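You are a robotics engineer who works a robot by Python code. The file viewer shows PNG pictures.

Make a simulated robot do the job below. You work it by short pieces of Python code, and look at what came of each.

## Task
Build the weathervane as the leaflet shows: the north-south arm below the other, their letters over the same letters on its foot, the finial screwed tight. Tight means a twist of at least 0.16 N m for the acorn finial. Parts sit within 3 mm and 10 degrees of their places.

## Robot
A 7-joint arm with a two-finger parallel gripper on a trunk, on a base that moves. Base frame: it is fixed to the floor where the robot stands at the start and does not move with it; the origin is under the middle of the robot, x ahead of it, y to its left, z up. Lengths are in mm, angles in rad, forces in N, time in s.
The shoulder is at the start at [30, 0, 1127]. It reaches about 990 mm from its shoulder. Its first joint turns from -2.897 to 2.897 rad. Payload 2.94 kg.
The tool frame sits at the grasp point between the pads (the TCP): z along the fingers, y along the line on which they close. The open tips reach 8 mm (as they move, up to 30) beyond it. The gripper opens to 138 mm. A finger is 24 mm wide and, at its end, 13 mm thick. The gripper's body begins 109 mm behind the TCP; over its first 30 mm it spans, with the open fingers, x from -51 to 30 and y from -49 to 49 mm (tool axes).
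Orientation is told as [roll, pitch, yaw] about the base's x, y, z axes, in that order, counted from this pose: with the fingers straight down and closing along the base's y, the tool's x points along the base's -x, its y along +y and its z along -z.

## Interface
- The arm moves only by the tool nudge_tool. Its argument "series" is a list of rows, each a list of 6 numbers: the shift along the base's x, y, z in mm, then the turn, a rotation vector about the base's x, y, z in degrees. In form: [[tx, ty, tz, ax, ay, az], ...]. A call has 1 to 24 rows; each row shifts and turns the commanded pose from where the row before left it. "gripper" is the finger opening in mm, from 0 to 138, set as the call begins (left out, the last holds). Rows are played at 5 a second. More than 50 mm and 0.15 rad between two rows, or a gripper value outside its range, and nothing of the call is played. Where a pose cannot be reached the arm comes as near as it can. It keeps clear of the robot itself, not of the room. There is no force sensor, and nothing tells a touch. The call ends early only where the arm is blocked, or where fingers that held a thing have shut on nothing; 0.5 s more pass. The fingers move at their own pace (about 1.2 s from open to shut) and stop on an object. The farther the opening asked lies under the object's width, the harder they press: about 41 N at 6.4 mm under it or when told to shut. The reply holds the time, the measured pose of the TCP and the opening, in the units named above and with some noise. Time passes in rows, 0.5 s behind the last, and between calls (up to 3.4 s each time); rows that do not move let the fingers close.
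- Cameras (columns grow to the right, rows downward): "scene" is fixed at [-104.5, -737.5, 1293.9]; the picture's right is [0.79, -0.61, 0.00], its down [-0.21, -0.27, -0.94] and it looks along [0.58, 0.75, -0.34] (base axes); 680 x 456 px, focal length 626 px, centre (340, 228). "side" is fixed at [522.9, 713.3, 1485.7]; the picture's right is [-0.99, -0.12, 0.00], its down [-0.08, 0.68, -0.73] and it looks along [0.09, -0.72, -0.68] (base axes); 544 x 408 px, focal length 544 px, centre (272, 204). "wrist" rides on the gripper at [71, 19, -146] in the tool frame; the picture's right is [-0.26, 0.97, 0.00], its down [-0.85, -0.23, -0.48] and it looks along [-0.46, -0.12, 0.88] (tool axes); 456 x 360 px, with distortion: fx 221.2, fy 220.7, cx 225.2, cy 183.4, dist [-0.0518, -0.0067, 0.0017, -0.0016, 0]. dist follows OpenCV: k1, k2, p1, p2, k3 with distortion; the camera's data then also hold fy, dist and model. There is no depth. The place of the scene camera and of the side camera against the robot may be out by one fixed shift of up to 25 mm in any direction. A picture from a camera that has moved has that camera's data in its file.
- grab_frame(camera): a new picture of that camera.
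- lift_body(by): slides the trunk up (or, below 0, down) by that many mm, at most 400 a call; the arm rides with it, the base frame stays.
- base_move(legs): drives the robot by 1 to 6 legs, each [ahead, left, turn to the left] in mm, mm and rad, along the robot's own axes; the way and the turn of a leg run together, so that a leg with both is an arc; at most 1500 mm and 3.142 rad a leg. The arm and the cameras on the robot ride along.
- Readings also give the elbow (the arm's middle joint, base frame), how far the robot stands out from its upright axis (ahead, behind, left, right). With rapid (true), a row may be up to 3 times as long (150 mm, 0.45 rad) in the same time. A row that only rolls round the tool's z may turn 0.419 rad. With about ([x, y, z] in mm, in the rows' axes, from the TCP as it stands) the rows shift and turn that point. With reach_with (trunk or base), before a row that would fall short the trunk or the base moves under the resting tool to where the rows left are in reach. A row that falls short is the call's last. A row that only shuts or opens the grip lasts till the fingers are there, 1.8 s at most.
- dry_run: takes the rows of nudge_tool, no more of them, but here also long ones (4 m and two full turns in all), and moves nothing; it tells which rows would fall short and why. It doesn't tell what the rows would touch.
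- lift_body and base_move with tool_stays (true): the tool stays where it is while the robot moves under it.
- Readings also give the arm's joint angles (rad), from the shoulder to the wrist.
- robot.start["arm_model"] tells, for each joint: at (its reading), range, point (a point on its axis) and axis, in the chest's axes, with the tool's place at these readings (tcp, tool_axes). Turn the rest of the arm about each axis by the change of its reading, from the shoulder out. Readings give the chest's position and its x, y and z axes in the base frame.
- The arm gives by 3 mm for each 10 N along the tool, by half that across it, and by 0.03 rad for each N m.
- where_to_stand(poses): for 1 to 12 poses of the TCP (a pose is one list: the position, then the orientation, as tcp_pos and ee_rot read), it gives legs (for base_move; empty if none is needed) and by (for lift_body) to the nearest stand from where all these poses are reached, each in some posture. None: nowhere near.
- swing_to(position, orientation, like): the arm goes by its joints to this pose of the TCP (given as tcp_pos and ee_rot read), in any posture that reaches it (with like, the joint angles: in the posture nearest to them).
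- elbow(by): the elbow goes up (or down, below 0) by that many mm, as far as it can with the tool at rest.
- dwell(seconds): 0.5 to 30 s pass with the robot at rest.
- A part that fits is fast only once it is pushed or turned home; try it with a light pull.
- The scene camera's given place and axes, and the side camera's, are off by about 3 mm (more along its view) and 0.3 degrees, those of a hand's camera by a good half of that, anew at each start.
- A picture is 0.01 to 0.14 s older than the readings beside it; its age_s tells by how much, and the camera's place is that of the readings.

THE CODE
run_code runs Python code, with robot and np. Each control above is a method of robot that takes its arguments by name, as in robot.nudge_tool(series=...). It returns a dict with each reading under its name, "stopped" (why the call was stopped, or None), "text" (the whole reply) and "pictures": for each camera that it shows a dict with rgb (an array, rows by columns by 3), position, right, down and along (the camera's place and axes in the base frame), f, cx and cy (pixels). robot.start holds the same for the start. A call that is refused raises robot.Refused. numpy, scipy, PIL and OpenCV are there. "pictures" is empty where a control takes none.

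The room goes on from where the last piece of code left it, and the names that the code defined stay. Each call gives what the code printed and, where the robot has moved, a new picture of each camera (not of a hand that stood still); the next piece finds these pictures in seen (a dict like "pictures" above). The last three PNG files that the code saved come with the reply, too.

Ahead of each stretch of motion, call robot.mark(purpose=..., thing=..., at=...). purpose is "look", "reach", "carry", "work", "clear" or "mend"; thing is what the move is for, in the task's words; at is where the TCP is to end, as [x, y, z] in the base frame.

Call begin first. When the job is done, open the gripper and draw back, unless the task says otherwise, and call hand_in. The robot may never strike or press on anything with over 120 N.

Request:
begin()

```text
The code runs in /workdir/runs/start0.
time: 0.0
tcp_pos: [366.6, 228.4, 1025.9]
ee_rot: [0.001, 0.0, 0.0]
width: 137.9
joint angles: [-0.538, 0.194, 0.066, 1.998, -0.016, 0.949, 0.613]
elbow: [116.0, 53.3, 1472.5]
trunk travel left (down, up): [-348.0, 106.0]
robot x, y, heading: [0.7, -2.9, -0.001]
stands out: [419.0, 283.0, 322.0, 283.0]
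chest position: [1.3, 0.1, 1128.3]
chest axes: [[1.0, 0.0, 0.0], [0.0, 1.0, 0.0], [0.0, 0.0, 1.0]]
at 0 s; pictures: scene, wrist, side
```

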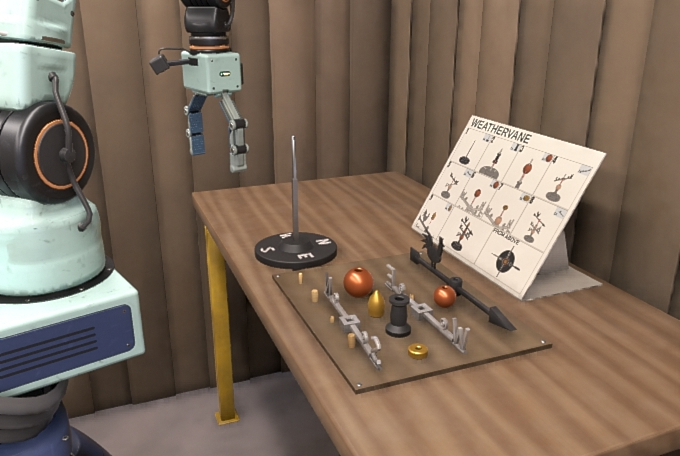

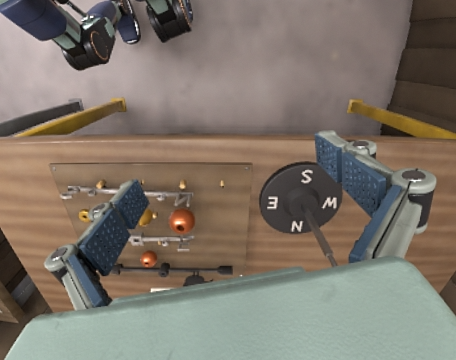

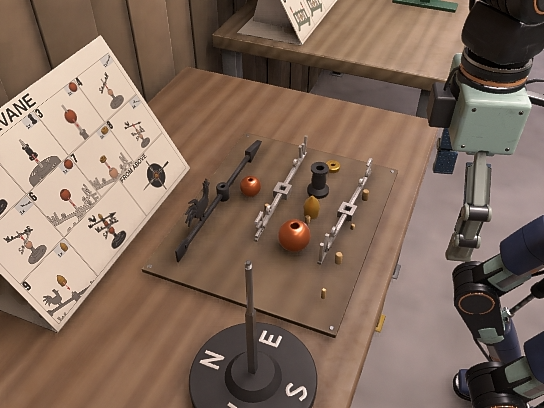

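```python
from PIL import Image
import cv2
st=robot.start
print(st.keys())
for k,v in st.items():
    if k not in('pictures',): print(k,v)
for k,p in st['pictures'].items():
    print(k,{a:b for a,b in p.items() if a!='rgb'})
def crop(rgb,box,s,name):
    im=Image.fromarray(rgb.astype(np.uint8)).crop(box)
    im=im.resize((int(im.width*s),int(im.height*s)),Image.LANCZOS); im.save(name)
P=st['pictures']
crop(P['scene']['rgb'],(400,100,620,310),5,'a.png')
crop(P['side']['rgb'],(0,25,200,340),4,'b.png')
crop(P['scene']['rgb'],(240,210,560,400),4,'c.png')
```

```text
dict_keys(['stopped', 'text', 'time', 'tcp_pos', 'ee_rot', 'width', 'joint angles', 'elbow', 'trunk travel left (down, up)', 'robot x, y, heading', 'stands out', 'chest position', 'chest axes', 'pictures', 'arm_model'])
stopped None
text time: 0.0
tcp_pos: [366.6, 228.4, 1025.9]
ee_rot: [0.001, 0.0, 0.0]
width: 137.9
joint angles: [-0.538, 0.194, 0.066, 1.998, -0.016, 0.949, 0.613]
elbow: [116.0, 53.3, 1472.5]
trunk travel left (down, up): [-348.0, 106.0]
robot x, y, heading: [0.7, -2.9, -0.001]
stands out: [419.0, 283.0, 322.0, 283.0]
chest position: [1.3, 0.1, 1128.3]
chest axes: [[1.0, 0.0, 0.0], [0.0, 1.0, 0.0], [0.0, 0.0, 1.0]]
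time 0.0
tcp_pos [366.6, 228.4, 1025.9]
ee_rot [0.001, 0.0, 0.0]
width 137.9
joint angles [-0.538, 0.194, 0.066, 1.998, -0.016, 0.949, 0.613]
elbow [116.0, 53.3, 1472.5]
trunk travel left (down, up) [-348.0, 106.0]
robot x, y, heading [0.7, -2.9, -0.001]
stands out [419.0, 283.0, 322.0, 283.0]
chest position [1.3, 0.1, 1128.3]
chest axes [[1.0, 0.0, 0.0], [0.0, 1.0, 0.0], [0.0, 0.0, 1.0]]
arm_model {'at': [-0.53756, 0.19408, 0.0672, 1.99858, -0.01536, 0.94928, 0.61244], 'range': [[-2.86234, 2.86234], [-1.46608, 2.05949], [-2.56563, 2.56563], [0.03491, 2.56563], [-2.86234, 2.86234], [-2.00713, 2.00713], [-3.00197, 3.00197]], 'point': [[30.0, 0.0, -140.0], [30.0, 0.0, 0.0], [47.9, 10.7, 106.0], [117.2, 54.7, 346.7], [208.3, 118.0, 309.3], [366.6, 229.3, 170.7], [366.6, 229.4, 100.7]], 'axis': [[0.0, 0.0, -1.0], [-0.5121, 0.8589, 0.0], [0.1656, 0.0988, 0.9812], [-0.5675, 0.8233, 0.0129], [0.6652, 0.4676, -0.5822], [-0.5748, 0.8183, 0.0005], [-0.0002, 0.0004, -1.0]], 'slides': [False, False, False, False, False, False, False], 'tcp': [366.6, 229.5, -101.3], 'tool_axes': [[-1.0, 0.0, 0.0002], [0.0, 1.0, 0.0004], [-0.0002, 0.0004, -1.0]]}
scene {'position': array([-104.5, -737.5, 1293.9]), 'right': array([ 0.7915, -0.6111,  0.    ]), 'down': array([-0.2056, -0.2663, -0.9417]), 'along': array([ 0.5755,  0.7454, -0.3364]), 'f': 626.4, 'cx': 340.0, 'cy': 228.0, 'age_s': 0.03}
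wrist {'position': array([ 295.1,  248.8, 1172.2]), 'right': array([0.2626, 0.9649, 0.0021]), 'down': array([ 0.8484, -0.2319,  0.4759]), 'along': array([ 0.4597, -0.1232, -0.8795]), 'f': 221.2, 'cx': 225.2, 'cy': 183.4, 'fy': 220.7, 'dist': array([-0.0518, -0.0067,  0.0017, -0.0016,  0.    ]), 'model': 'radial', 'age_s': 0.019}
side {'position': array([ 522.9,  713.3, 1485.7]), 'right': array([-0.993 , -0.1181,  0.    ]), 'down': array([-0.0807,  0.6786, -0.7301]), 'along': array([ 0.0862, -0.725 , -0.6833]), 'f': 543.6, 'cx': 272.0, 'cy': 204.0, 'age_s': 0.045}
at 0 s; pictures: a.png, b.png, c.png
```

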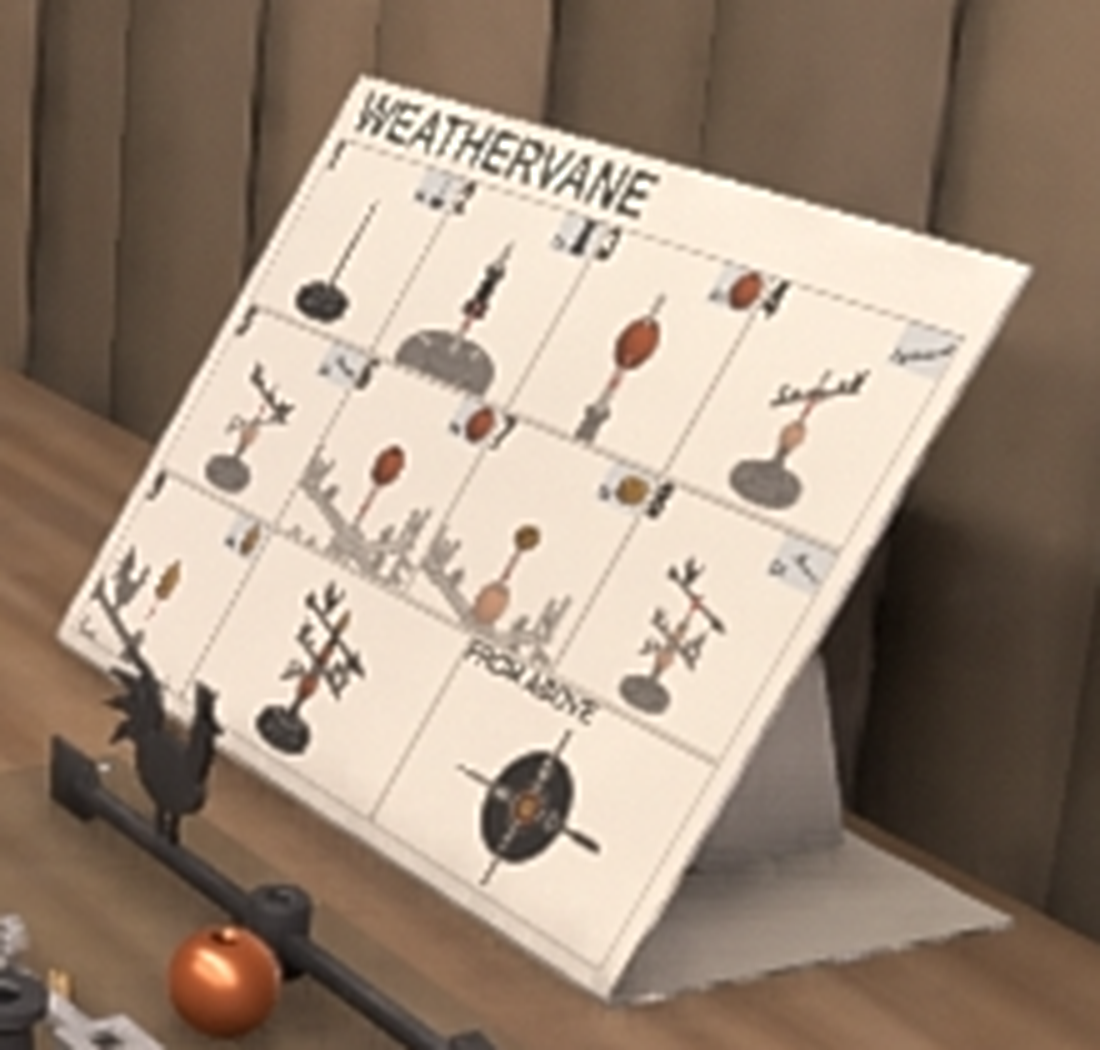

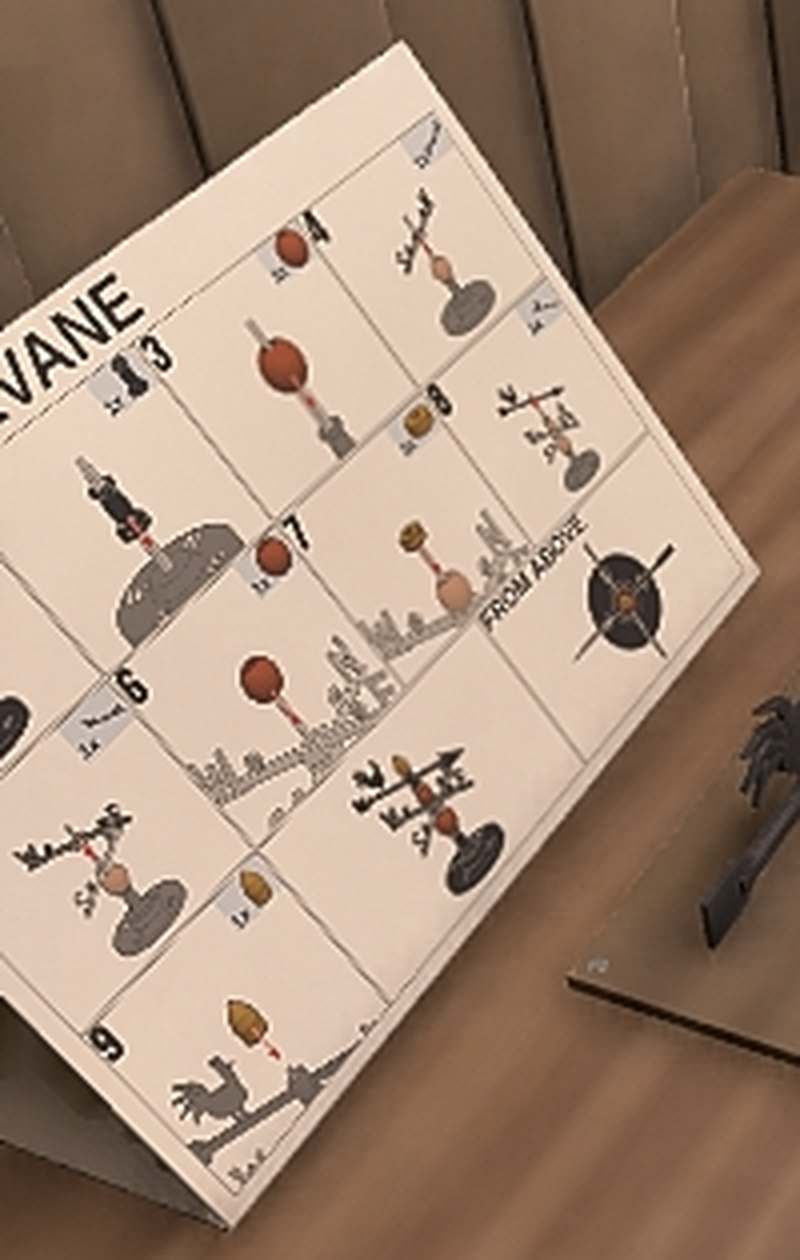

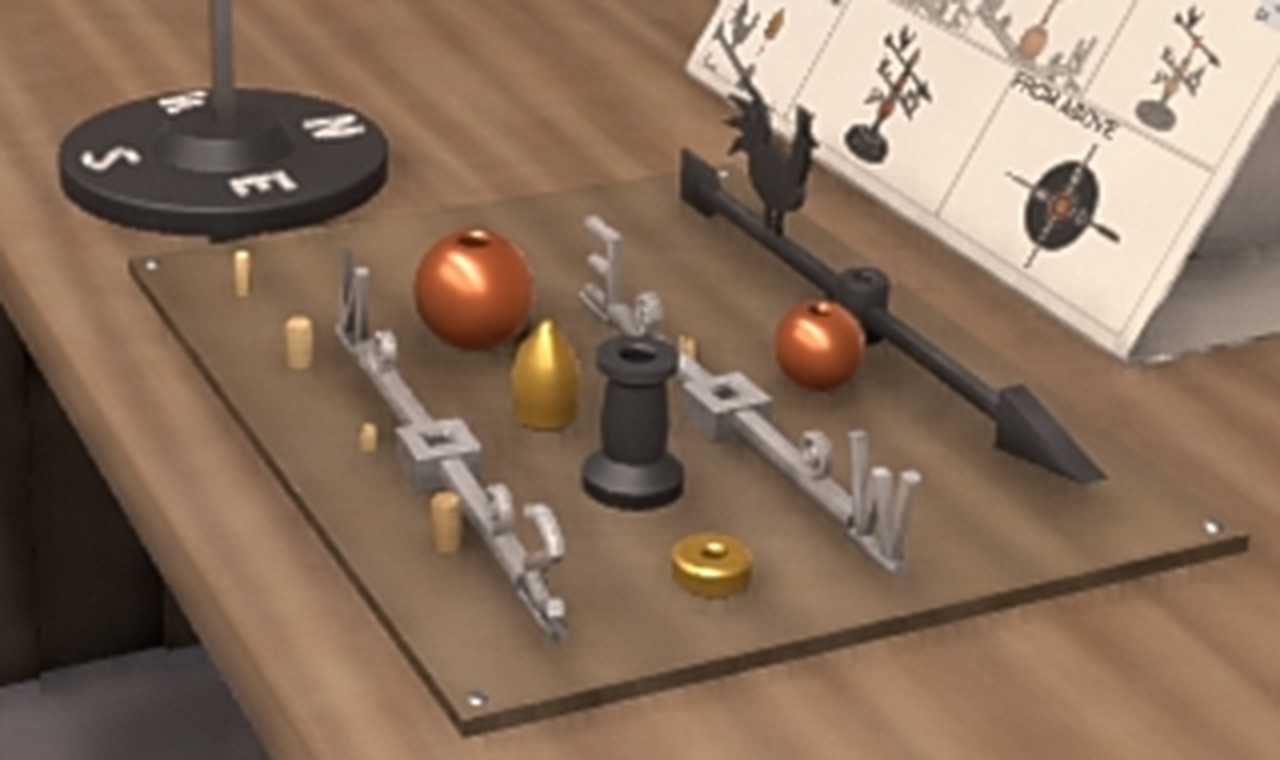

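```python
def grab(cam,n=6):
    ps=[]
    for i in range(n):
        r=robot.grab_frame(camera=cam); ps.append(r['pictures'][cam])
    p=dict(ps[-1]); p['rgb']=np.mean([q['rgb'].astype(float) for q in ps],0)
    for k in('position','right','down','along'): p[k]=np.mean([q[k] for q in ps],0)
    p['r']=r
    return p
S0=grab('scene',10); D0=grab('side',10); W0=grab('wrist',10)
print(S0['r']['text'])
print(W0['position'],W0['right'],W0['down'],W0['along'])
crop(D0['rgb'],(130,120,410,345),4.5,'a.png')
crop(D0['rgb'],(170,240,340,408),6,'b.png')
crop(W0['rgb'],(40,140,360,300),4.5,'c.png')
```

```text
taken
[ 295.1  248.8 1172.2] [0.2626 0.9649 0.0021] [ 0.8484 -0.2319  0.4759] [ 0.4597 -0.1232 -0.8795]
at 0 s; pictures: a.png, b.png, c.png
```

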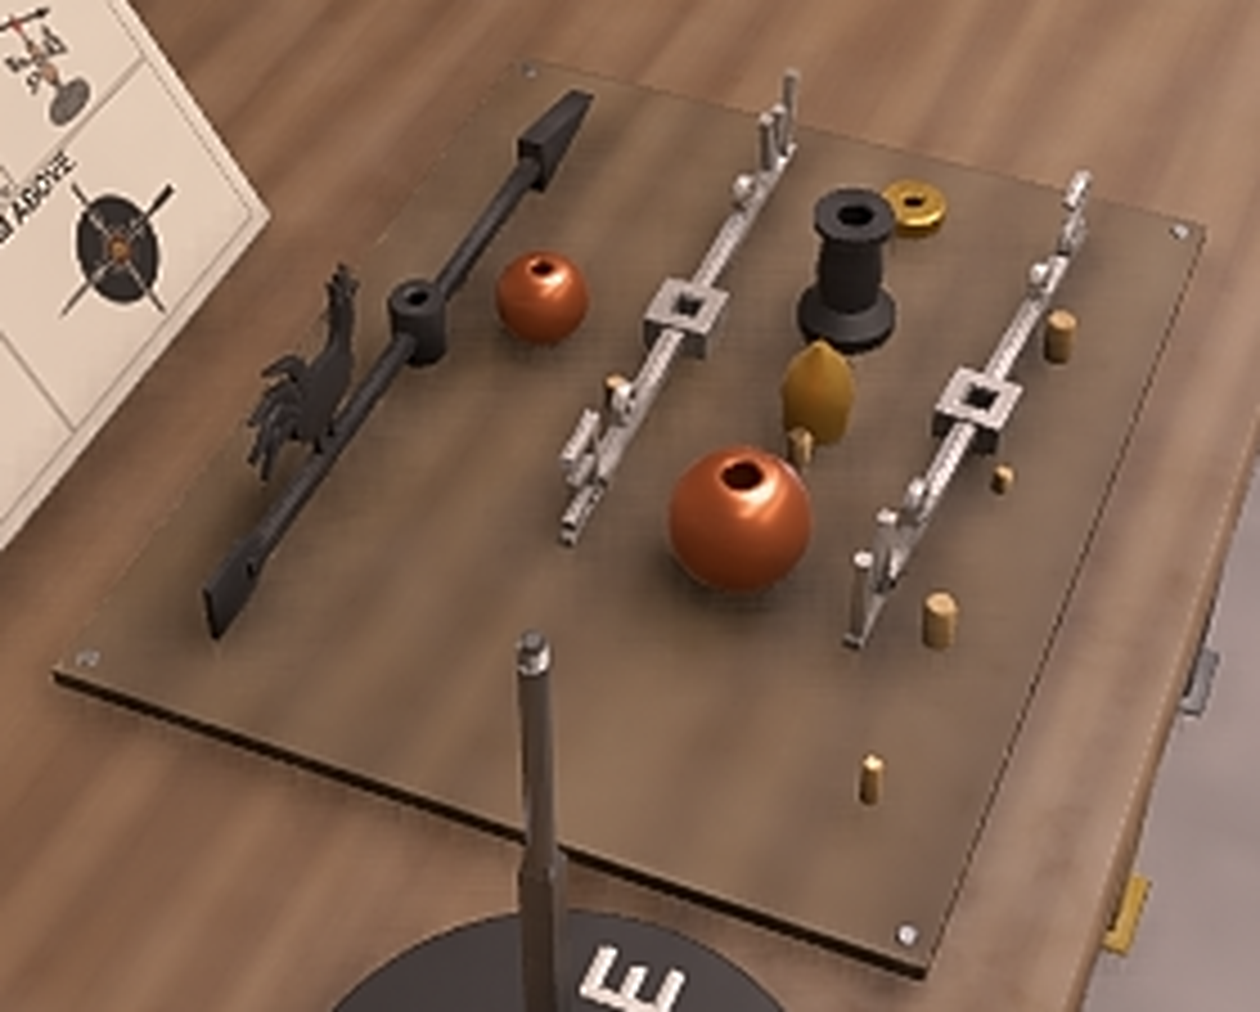

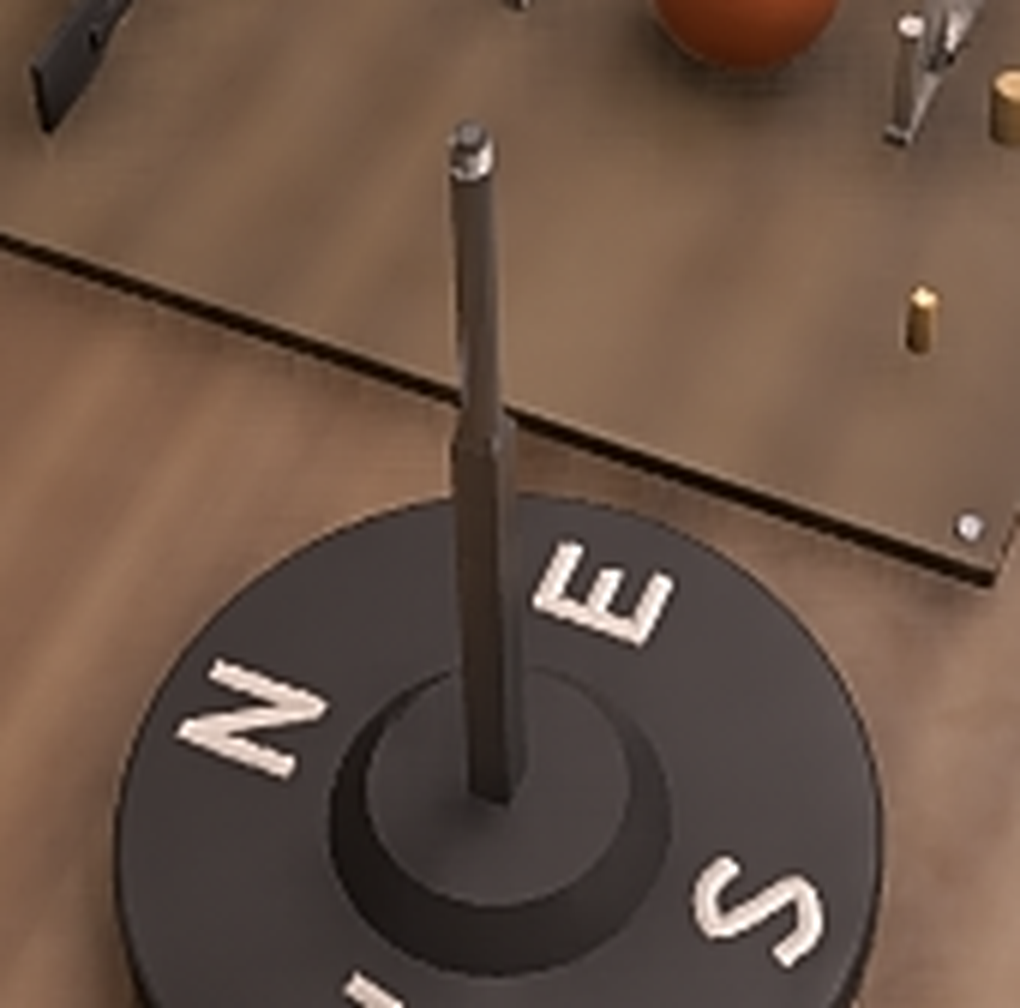

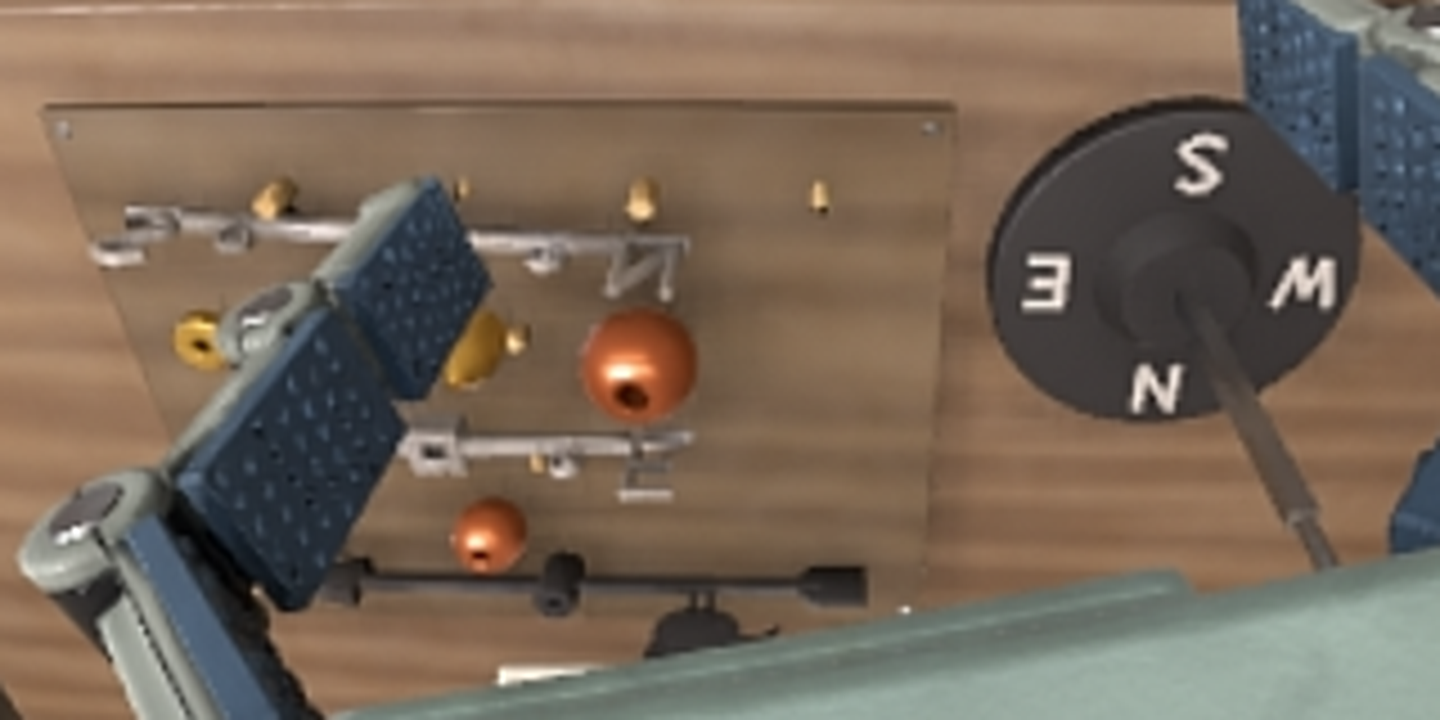

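```python
from scipy.spatial.transform import Rotation as Rot
from scipy.optimize import least_squares
from PIL import ImageDraw
def proj(p,X):
    X=np.atleast_2d(np.array(X,float)); d=X-p['position']
    x=d@p['right']/(d@p['along']); y=d@p['down']/(d@p['along'])
    if 'dist' in p:
        k1,k2,p1,p2,k3=p['dist']; r2=x*x+y*y; g=1+k1*r2+k2*r2**2+k3*r2**3
        x,y=x*g+2*p1*x*y+p2*(r2+2*x*x), y*g+p1*(r2+2*y*y)+2*p2*x*y
    o=np.c_[p['cx']+p['f']*x,p['cy']+p.get('fy',p['f'])*y]
    return o if len(o)>1 else o[0]
def ray(p,uv):
    x=(uv[0]-p['cx'])/p['f']; y=(uv[1]-p['cy'])/p.get('fy',p['f'])
    if 'dist' in p:
        k1,k2,p1,p2,k3=p['dist']; x0,y0=x,y
        for i in range(30):
            r2=x*x+y*y; g=1+k1*r2+k2*r2**2+k3*r2**3
            x,y=(x0-2*p1*x*y-p2*(r2+2*x*x))/g,(y0-p1*(r2+2*y*y)-2*p2*x*y)/g
    d=p['along']+x*p['right']+y*p['down']; return d/np.linalg.norm(d)
def onz(p,uv,z):
    d=ray(p,uv); return p['position']+d*(z-p['position'][2])/d[2]
def tri(obs):
    A=np.zeros((3,3)); b=np.zeros(3)
    for p,uv in obs:
        d=ray(p,uv); M=np.eye(3)-np.outer(d,d); A+=M; b+=M@p['position']
    X=np.linalg.solve(A,b)
    return X,[np.round(proj(p,X)-uv,2) for p,uv in obs]
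np.set_printoptions(precision=2,suppress=True,linewidth=160)
s=lambda u,v:np.array([240+u/4,210+v/4]); d=lambda u,v:np.array([130+u/4.5,120+v/4.5]); w=lambda u,v:np.array([40+u/4.5,140+v/4.5])
d2=lambda u,v:np.array([170+u/6,240+v/6])
pts={'scrNL':(s(152,265),d(907,935),w(930,128)),'scrNR':(s(477,699),d(1180,231),w(63,129)),'scrFR':(s(1212,526),d(529,71),None),'scrFL':(s(724,174),d(88,657),w(905,609)),
'bigball':(s(474,289),d(740,519),w(639,366)),'small':(s(819,345),d(542,298),w(490,535)),'sleevetop':(s(637,353),d(854,214),None),'collar':(s(713,550),d(914,201),w(201,345)),
'acorn':(s(547,319),d(821,341),None),'NS':(s(439,436),d(980,399),None),'EW':(s(727,389),d(687,304),w(433,452)),'arrow':(s(865,277),d(415,297),w(555,599)),
'E':(s(263,184),d2(603,594),w(1047,282)),'N':(s(334,127),d2(253,719),w(1156,388)),'S':(s(109,159),d2(759,912),w(1201,164))}
for k,(a,b,c) in pts.items():
    X,e=tri([(S0,a),(D0,b)])
    print(k,X,e, None if c is None else proj(W0,X)-c)
```

```text
scrNL [489.92 233.81 788.13] [array([-0.37,  0.1 ]), array([-0.41, -0.31])] [-2.99  7.76]
scrNR [ 382.12 -152.25  786.62] [array([ 0.18, -0.1 ]), array([0.13, 0.04])] [-10.16   6.75]
scrFR [ 689.86 -238.27  786.61] [array([-0.25,  0.17]), array([-0.12, -0.22])] None
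scrFL [797.64 147.03 787.86] [array([-0.42,  0.28]), array([-0.43, -0.51])] [-3.58  8.47]
bigball [561.65  71.86 813.32] [array([-0.68,  0.34]), array([-0.61, -0.58])] [-5.47  8.19]
small [656.34 -54.35 805.2 ] [array([-0.64,  0.42]), array([-0.47, -0.57])] [-6.12  8.29]
sleevetop [527.93 -73.35 847.37] [array([-0.47,  0.26]), array([-0.32, -0.37])] None
collar [ 502.53 -145.16  799.31] [array([-0.72,  0.39]), array([-0.44, -0.47])] [-8.77  7.89]
acorn [536.88  -7.67 835.21] [array([-0.57,  0.3 ]), array([-0.44, -0.45])] None
NS [471.7  -15.43 803.68] [array([-0.78,  0.34]), array([-0.6 , -0.52])] None
EW [595.2  -58.68 804.27] [array([-0.64,  0.38]), array([-0.46, -0.52])] [-6.73  8.86]
arrow [706.33 -34.98 817.43] [array([-0.58,  0.42]), array([-0.44, -0.58])] [-6.02 10.22]
E [579.58 268.96 796.91] [array([-0.91,  0.35]), array([-1.1, -0.9])] [-2.57  8.63]
N [657.76 312.78 797.18] [array([-0.87,  0.39]), array([-1.12, -1.  ])] [-1.65  8.45]
S [534.33 347.9  797.48] [array([-0.75,  0.21]), array([-1.01, -0.74])] [-0.81  7.85]
at 0 s; pictures: none, as the robot has not moved
```

```python
R0=np.diag([-1.,1,-1])
def Rtool(rpy): return Rot.from_euler('xyz',rpy).as_matrix()@R0
Rt=Rtool(st['ee_rot']); 
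CAMP=Rt.T@(W0['position']-np.array(st['tcp_pos'])); CAMR=Rt.T@np.c_[W0['right'],W0['down'],W0['along']]
print(CAMP,CAMR)
S0['name']='scene';D0['name']='side';W0['name']='wrist'
def corr(p,th):
    q=dict(p); n=p['name']; C=np.c_[p['right'],p['down'],p['along']]
    o={'scene':3,'side':9,'wrist':15}[n]
    q['position']=p['position']+C@th[o:o+3]+(th[:3] if n!='wrist' else 0)
    C=C@Rot.from_rotvec(np.radians(th[o+3:o+6])).as_matrix()
    q['right'],q['down'],q['along']=C.T
    return q
SIG=np.array([15]*3+[2,2,3.5,.25,.25,.25]*2+[1.2,1.2,2,.2,.2,.15])
OBS=[]
for k,(a,b,c) in pts.items():
    OBS+= [(k,S0,a,.3),(k,D0,b,.3)]+([(k,W0,c,.4)] if c is not None else [])
def BA(OBS,extra=None,verbose=True):
    names=sorted(set(o[0] for o in OBS)); 
    X0=np.array([tri([(o[1],o[2]) for o in OBS if o[0]==n])[0] for n in names])
    def f(v):
        th=v[:21]; X=dict(zip(names,v[21:].reshape(-1,3))); cache={}
        r=[th/SIG]
        for k,p,uv,sg in OBS:
            if id(p) not in cache: cache[id(p)]=corr(p,th)
            r.append((proj(cache[id(p)],X[k])-uv)/sg)
        if extra: r.append(extra(th,X))
        return np.concatenate(r)
    o=least_squares(f,np.r_[np.zeros(21),X0.ravel()],loss='soft_l1',f_scale=2)
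    sd=np.sqrt(np.diag(np.linalg.inv(o.jac.T@o.jac)))
    th=o.x[:21]; X=dict(zip(names,o.x[21:].reshape(-1,3)))
    if verbose:
        print('th',th,'\nsd',sd[:21],'cost',o.cost,len(o.fun)-len(o.x))
        for i,n in enumerate(names): print(n,X[n],sd[21+3*i:24+3*i],[np.round(proj(corr(p,th),X[n])-uv,1).tolist() for k,p,uv,sg in OBS if k==n])
    return th,X
TH,X=BA(OBS)
def zoom(p,box,s,name,marks=(),step=10,lines=(),gain=1):
    rgb=np.clip(255*(p['rgb']/255.)**(1/gain),0,255)
    im=Image.fromarray(rgb.astype(np.uint8)).crop(box); im=im.resize((int(im.width*s),int(im.height*s)),Image.BICUBIC)
    dr=ImageDraw.Draw(im)
    for x in range(-(-box[0]//step)*step,box[2],step):
        dr.line([((x-box[0])*s,0),((x-box[0])*s,8)],fill='yellow'); dr.text(((x-box[0])*s+2,8),str(x),fill='yellow')
    for y in range(-(-box[1]//step)*step,box[3],step):
        dr.line([(0,(y-box[1])*s),(8,(y-box[1])*s)],fill='yellow'); dr.text((10,(y-box[1])*s-5),str(y),fill='yellow')
    for m in marks:
        u,v=(m[0]-box[0])*s,(m[1]-box[1])*s
        dr.line([(u-5,v),(u+5,v)],fill='lime'); dr.line([(u,v-5),(u,v+5)],fill='lime')
    for l in lines:
        dr.line([((m[0]-box[0])*s,(m[1]-box[1])*s) for m in l],fill='cyan')
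    if name: im.save(name)
    return im
def side_by(ims,name):
    W=sum(i.width for i in ims); H=max(i.height for i in ims); o=Image.new('RGB',(W,H)); x=0
    for i in ims: o.paste(i,(x,0)); x+=i.width
    o.save(name)
T=np.array(st['tcp_pos'])
tips=[T+[sx*12,sy*69,-8] for sx in(-1,1) for sy in(-1,1)]
side_by([zoom(S0,(170,90,260,185),8,None,proj(corr(S0,TH),tips)),zoom(D0,(420,120,510,280),6,None,proj(corr(D0,TH),tips))],'a.png')
zoom(S0,(245,125,345,275),8,'b.png')
zoom(W0,(0,100,456,360),3,'c.png',proj(corr(W0,TH),tips),step=20)
```

```text
[  71.5    20.55 -146.28] [[-0.26 -0.85 -0.46]
 [ 0.96 -0.23 -0.12]
 [-0.   -0.48  0.88]]
th [  1.16   8.03 -20.78  -0.19   0.82   1.05  -0.09  -0.22  -0.16  -0.14  -0.44  -1.12  -0.05   0.18  -0.11  -0.05   0.06  -0.26  -0.08  -0.15   0.01] 
sd [3.06 3.55 4.22 1.87 1.97 3.4  0.16 0.12 0.19 1.9  1.92 3.24 0.17 0.15 0.15 1.2  1.2  2.   0.18 0.19 0.11] cost 15.280488850819207 37
E [576.51 277.5  774.35] [2.21 2.15 2.67] [[-0.3, 0.1], [-0.1, -0.0], [-0.2, 0.2]]
EW [592.43 -50.1  782.76] [2.26 2.33 2.59] [[-0.1, 0.1], [-0.0, -0.1], [0.1, 0.3]]
N [654.82 321.62 774.72] [2.37 2.22 2.69] [[-0.1, -0.0], [-0.1, -0.1], [-0.0, -0.2]]
NS [469.    -7.58 782.08] [2.12 2.31 2.58] [[-0.3, 0.1], [-0.2, -0.2]]
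S [531.33 356.05 774.52] [2.15 2.17 2.71] [[0.0, -0.0], [-0.0, -0.0], [0.0, -0.1]]
acorn [534.22   0.6  813.55] [2.16 2.3  2.55] [[0.0, -0.0], [0.0, 0.0]]
arrow [703.49 -25.6  795.68] [2.45 2.37 2.64] [[-0.1, 0.2], [0.0, 0.1], [-0.1, 1.1]]
bigball [558.97  80.03 791.58] [2.16 2.17 2.57] [[0.0, -0.0], [-0.1, -0.2], [0.2, -0.5]]
collar [ 500.09 -136.87  778.13] [2.19 2.44 2.58] [[-0.2, 0.1], [-0.3, -0.2], [-0.1, 0.0]]
scrFL [794.72 156.58 766.22] [2.69 2.32 2.74] [[0.2, -0.3], [0.1, 0.2], [-0.2, -0.1]]
scrFR [ 687.12 -228.72  765.61] [2.6  2.61 2.77] [[0.1, -0.1], [0.1, 0.1]]
scrNL [486.91 241.43 765.49] [2.09 2.09 2.68] [[0.3, -0.0], [0.3, 0.1], [0.1, 0.2]]
scrNR [ 379.35 -144.56  765.39] [2.11 2.46 2.57] [[0.3, -0.1], [0.3, 0.3], [-0.0, -0.1]]
sleevetop [525.34 -65.01 825.89] [2.17 2.36 2.55] [[0.1, -0.0], [0.1, 0.1]]
small [653.69 -45.43 783.9 ] [2.36 2.36 2.62] [[-0.0, 0.0], [-0.1, -0.2], [0.1, -0.3]]
at 0 s; pictures: a.png, b.png, c.png
```

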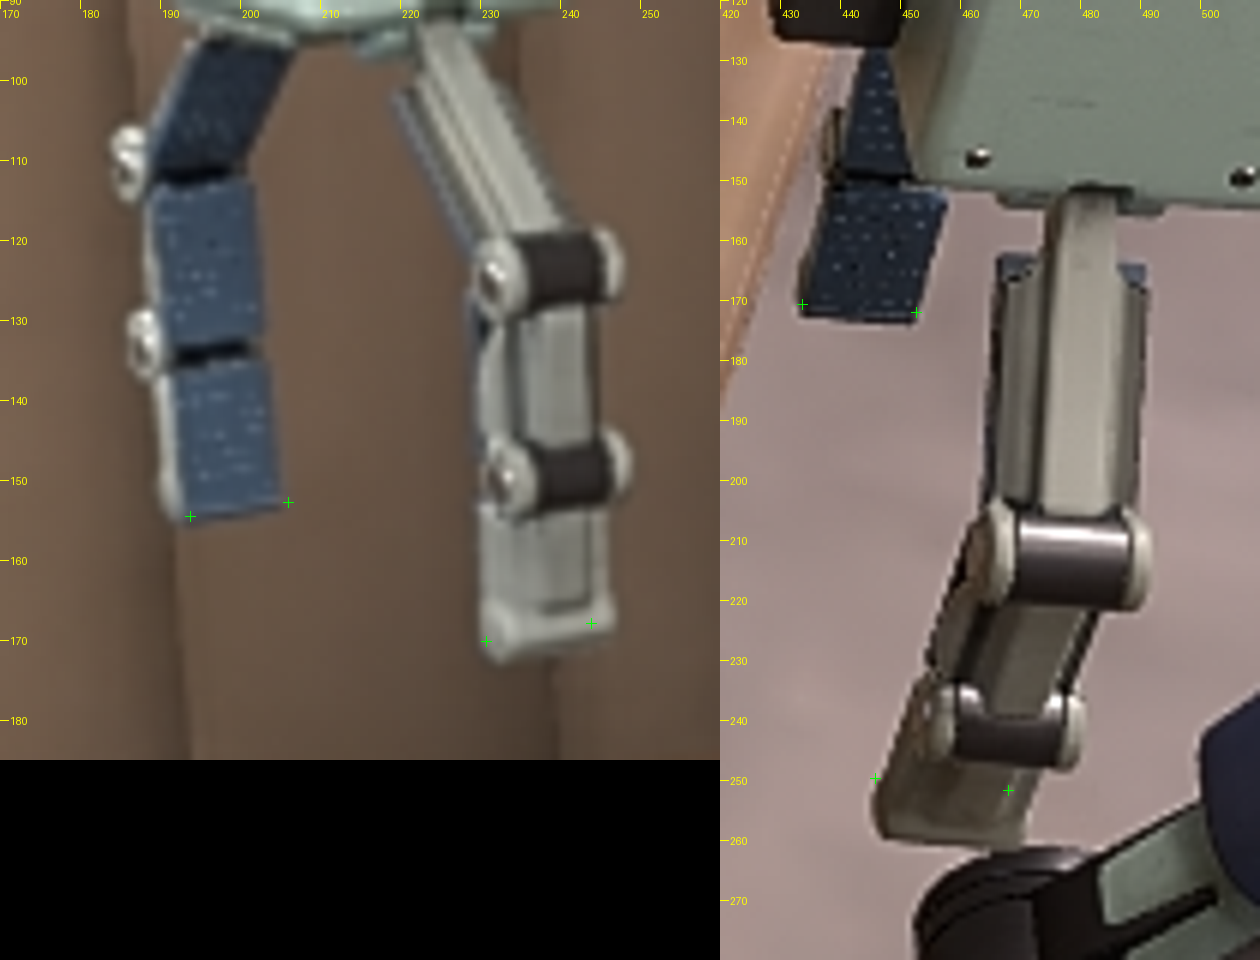

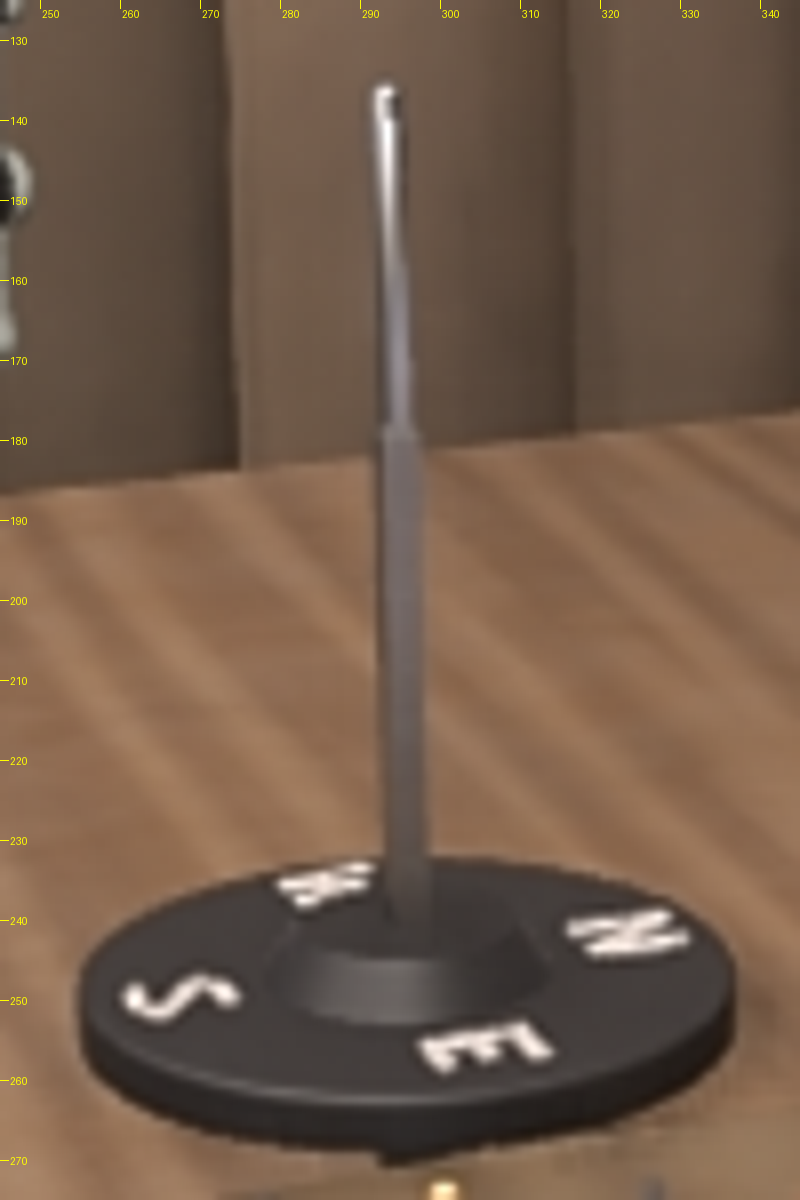

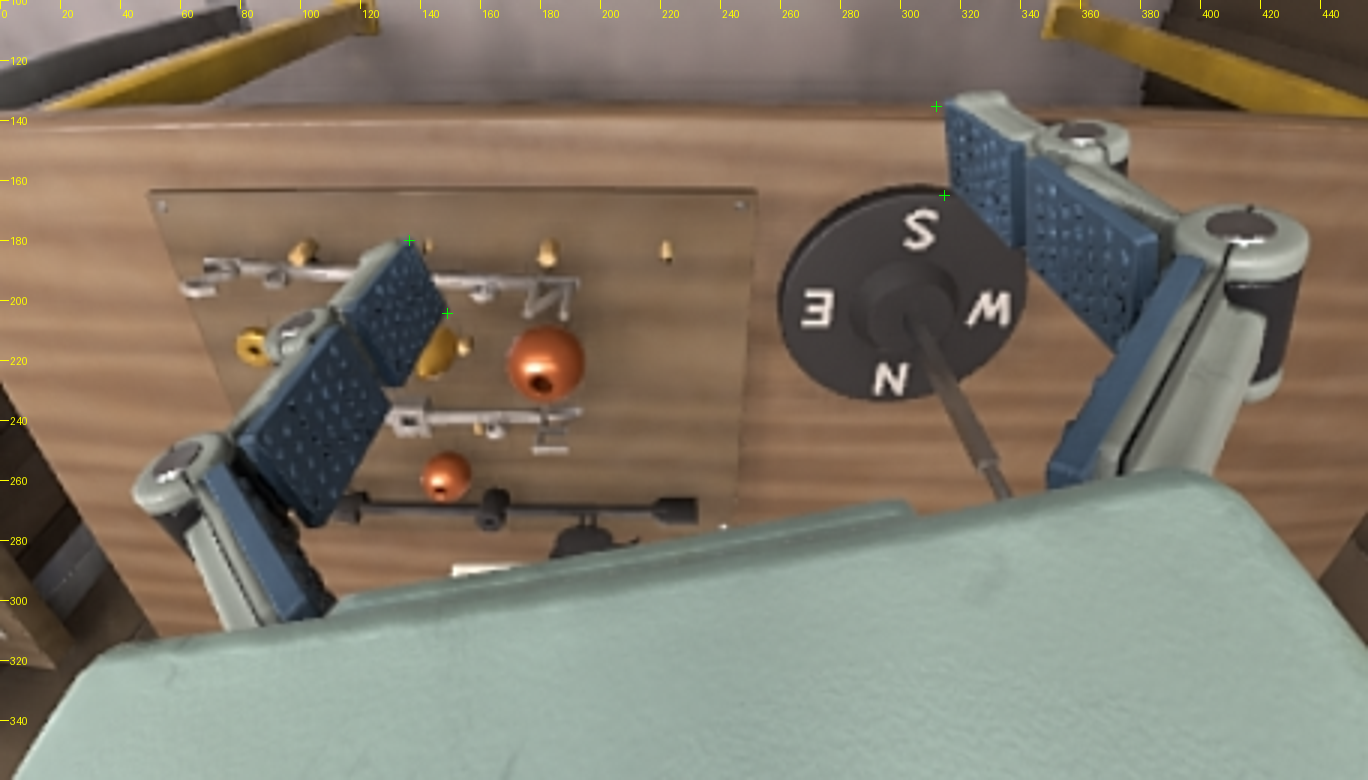

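```python
print(tri([(corr(S0,TH),(293.2,135.7)),(corr(D0,TH),(248.3,262.3))]))
print(tri([(corr(S0,TH),(294.6,178.8)),(corr(D0,TH),(250.7,312))]))
print(tri([(corr(S0,TH),(295.9,240.2)),(corr(D0,TH),(252.9,370.5))]))
zoom(S0,(335,258,475,368),10,'a.png',gain=1.4)
zoom(D0,(265,145,380,260),10,'b.png',gain=1.4)
side_by([zoom(D0,(170,130,270,270),8,None,gain=1.6),zoom(D0,(235,255,265,325),16,None,step=5,gain=1.4)],'c.png')
```

```text
(array([ 593.69,  339.87, 1016.01]), [array([-0.1 ,  0.03]), array([-0.14, -0.17])])
(array([593.65, 339.24, 924.69]), [array([-0.3 ,  0.12]), array([-0.43, -0.4 ])])
(array([593.43, 338.51, 787.44]), [array([-0.02, -0.01]), array([-0.02, -0.04])])
at 0 s; pictures: a.png, b.png, c.png
```

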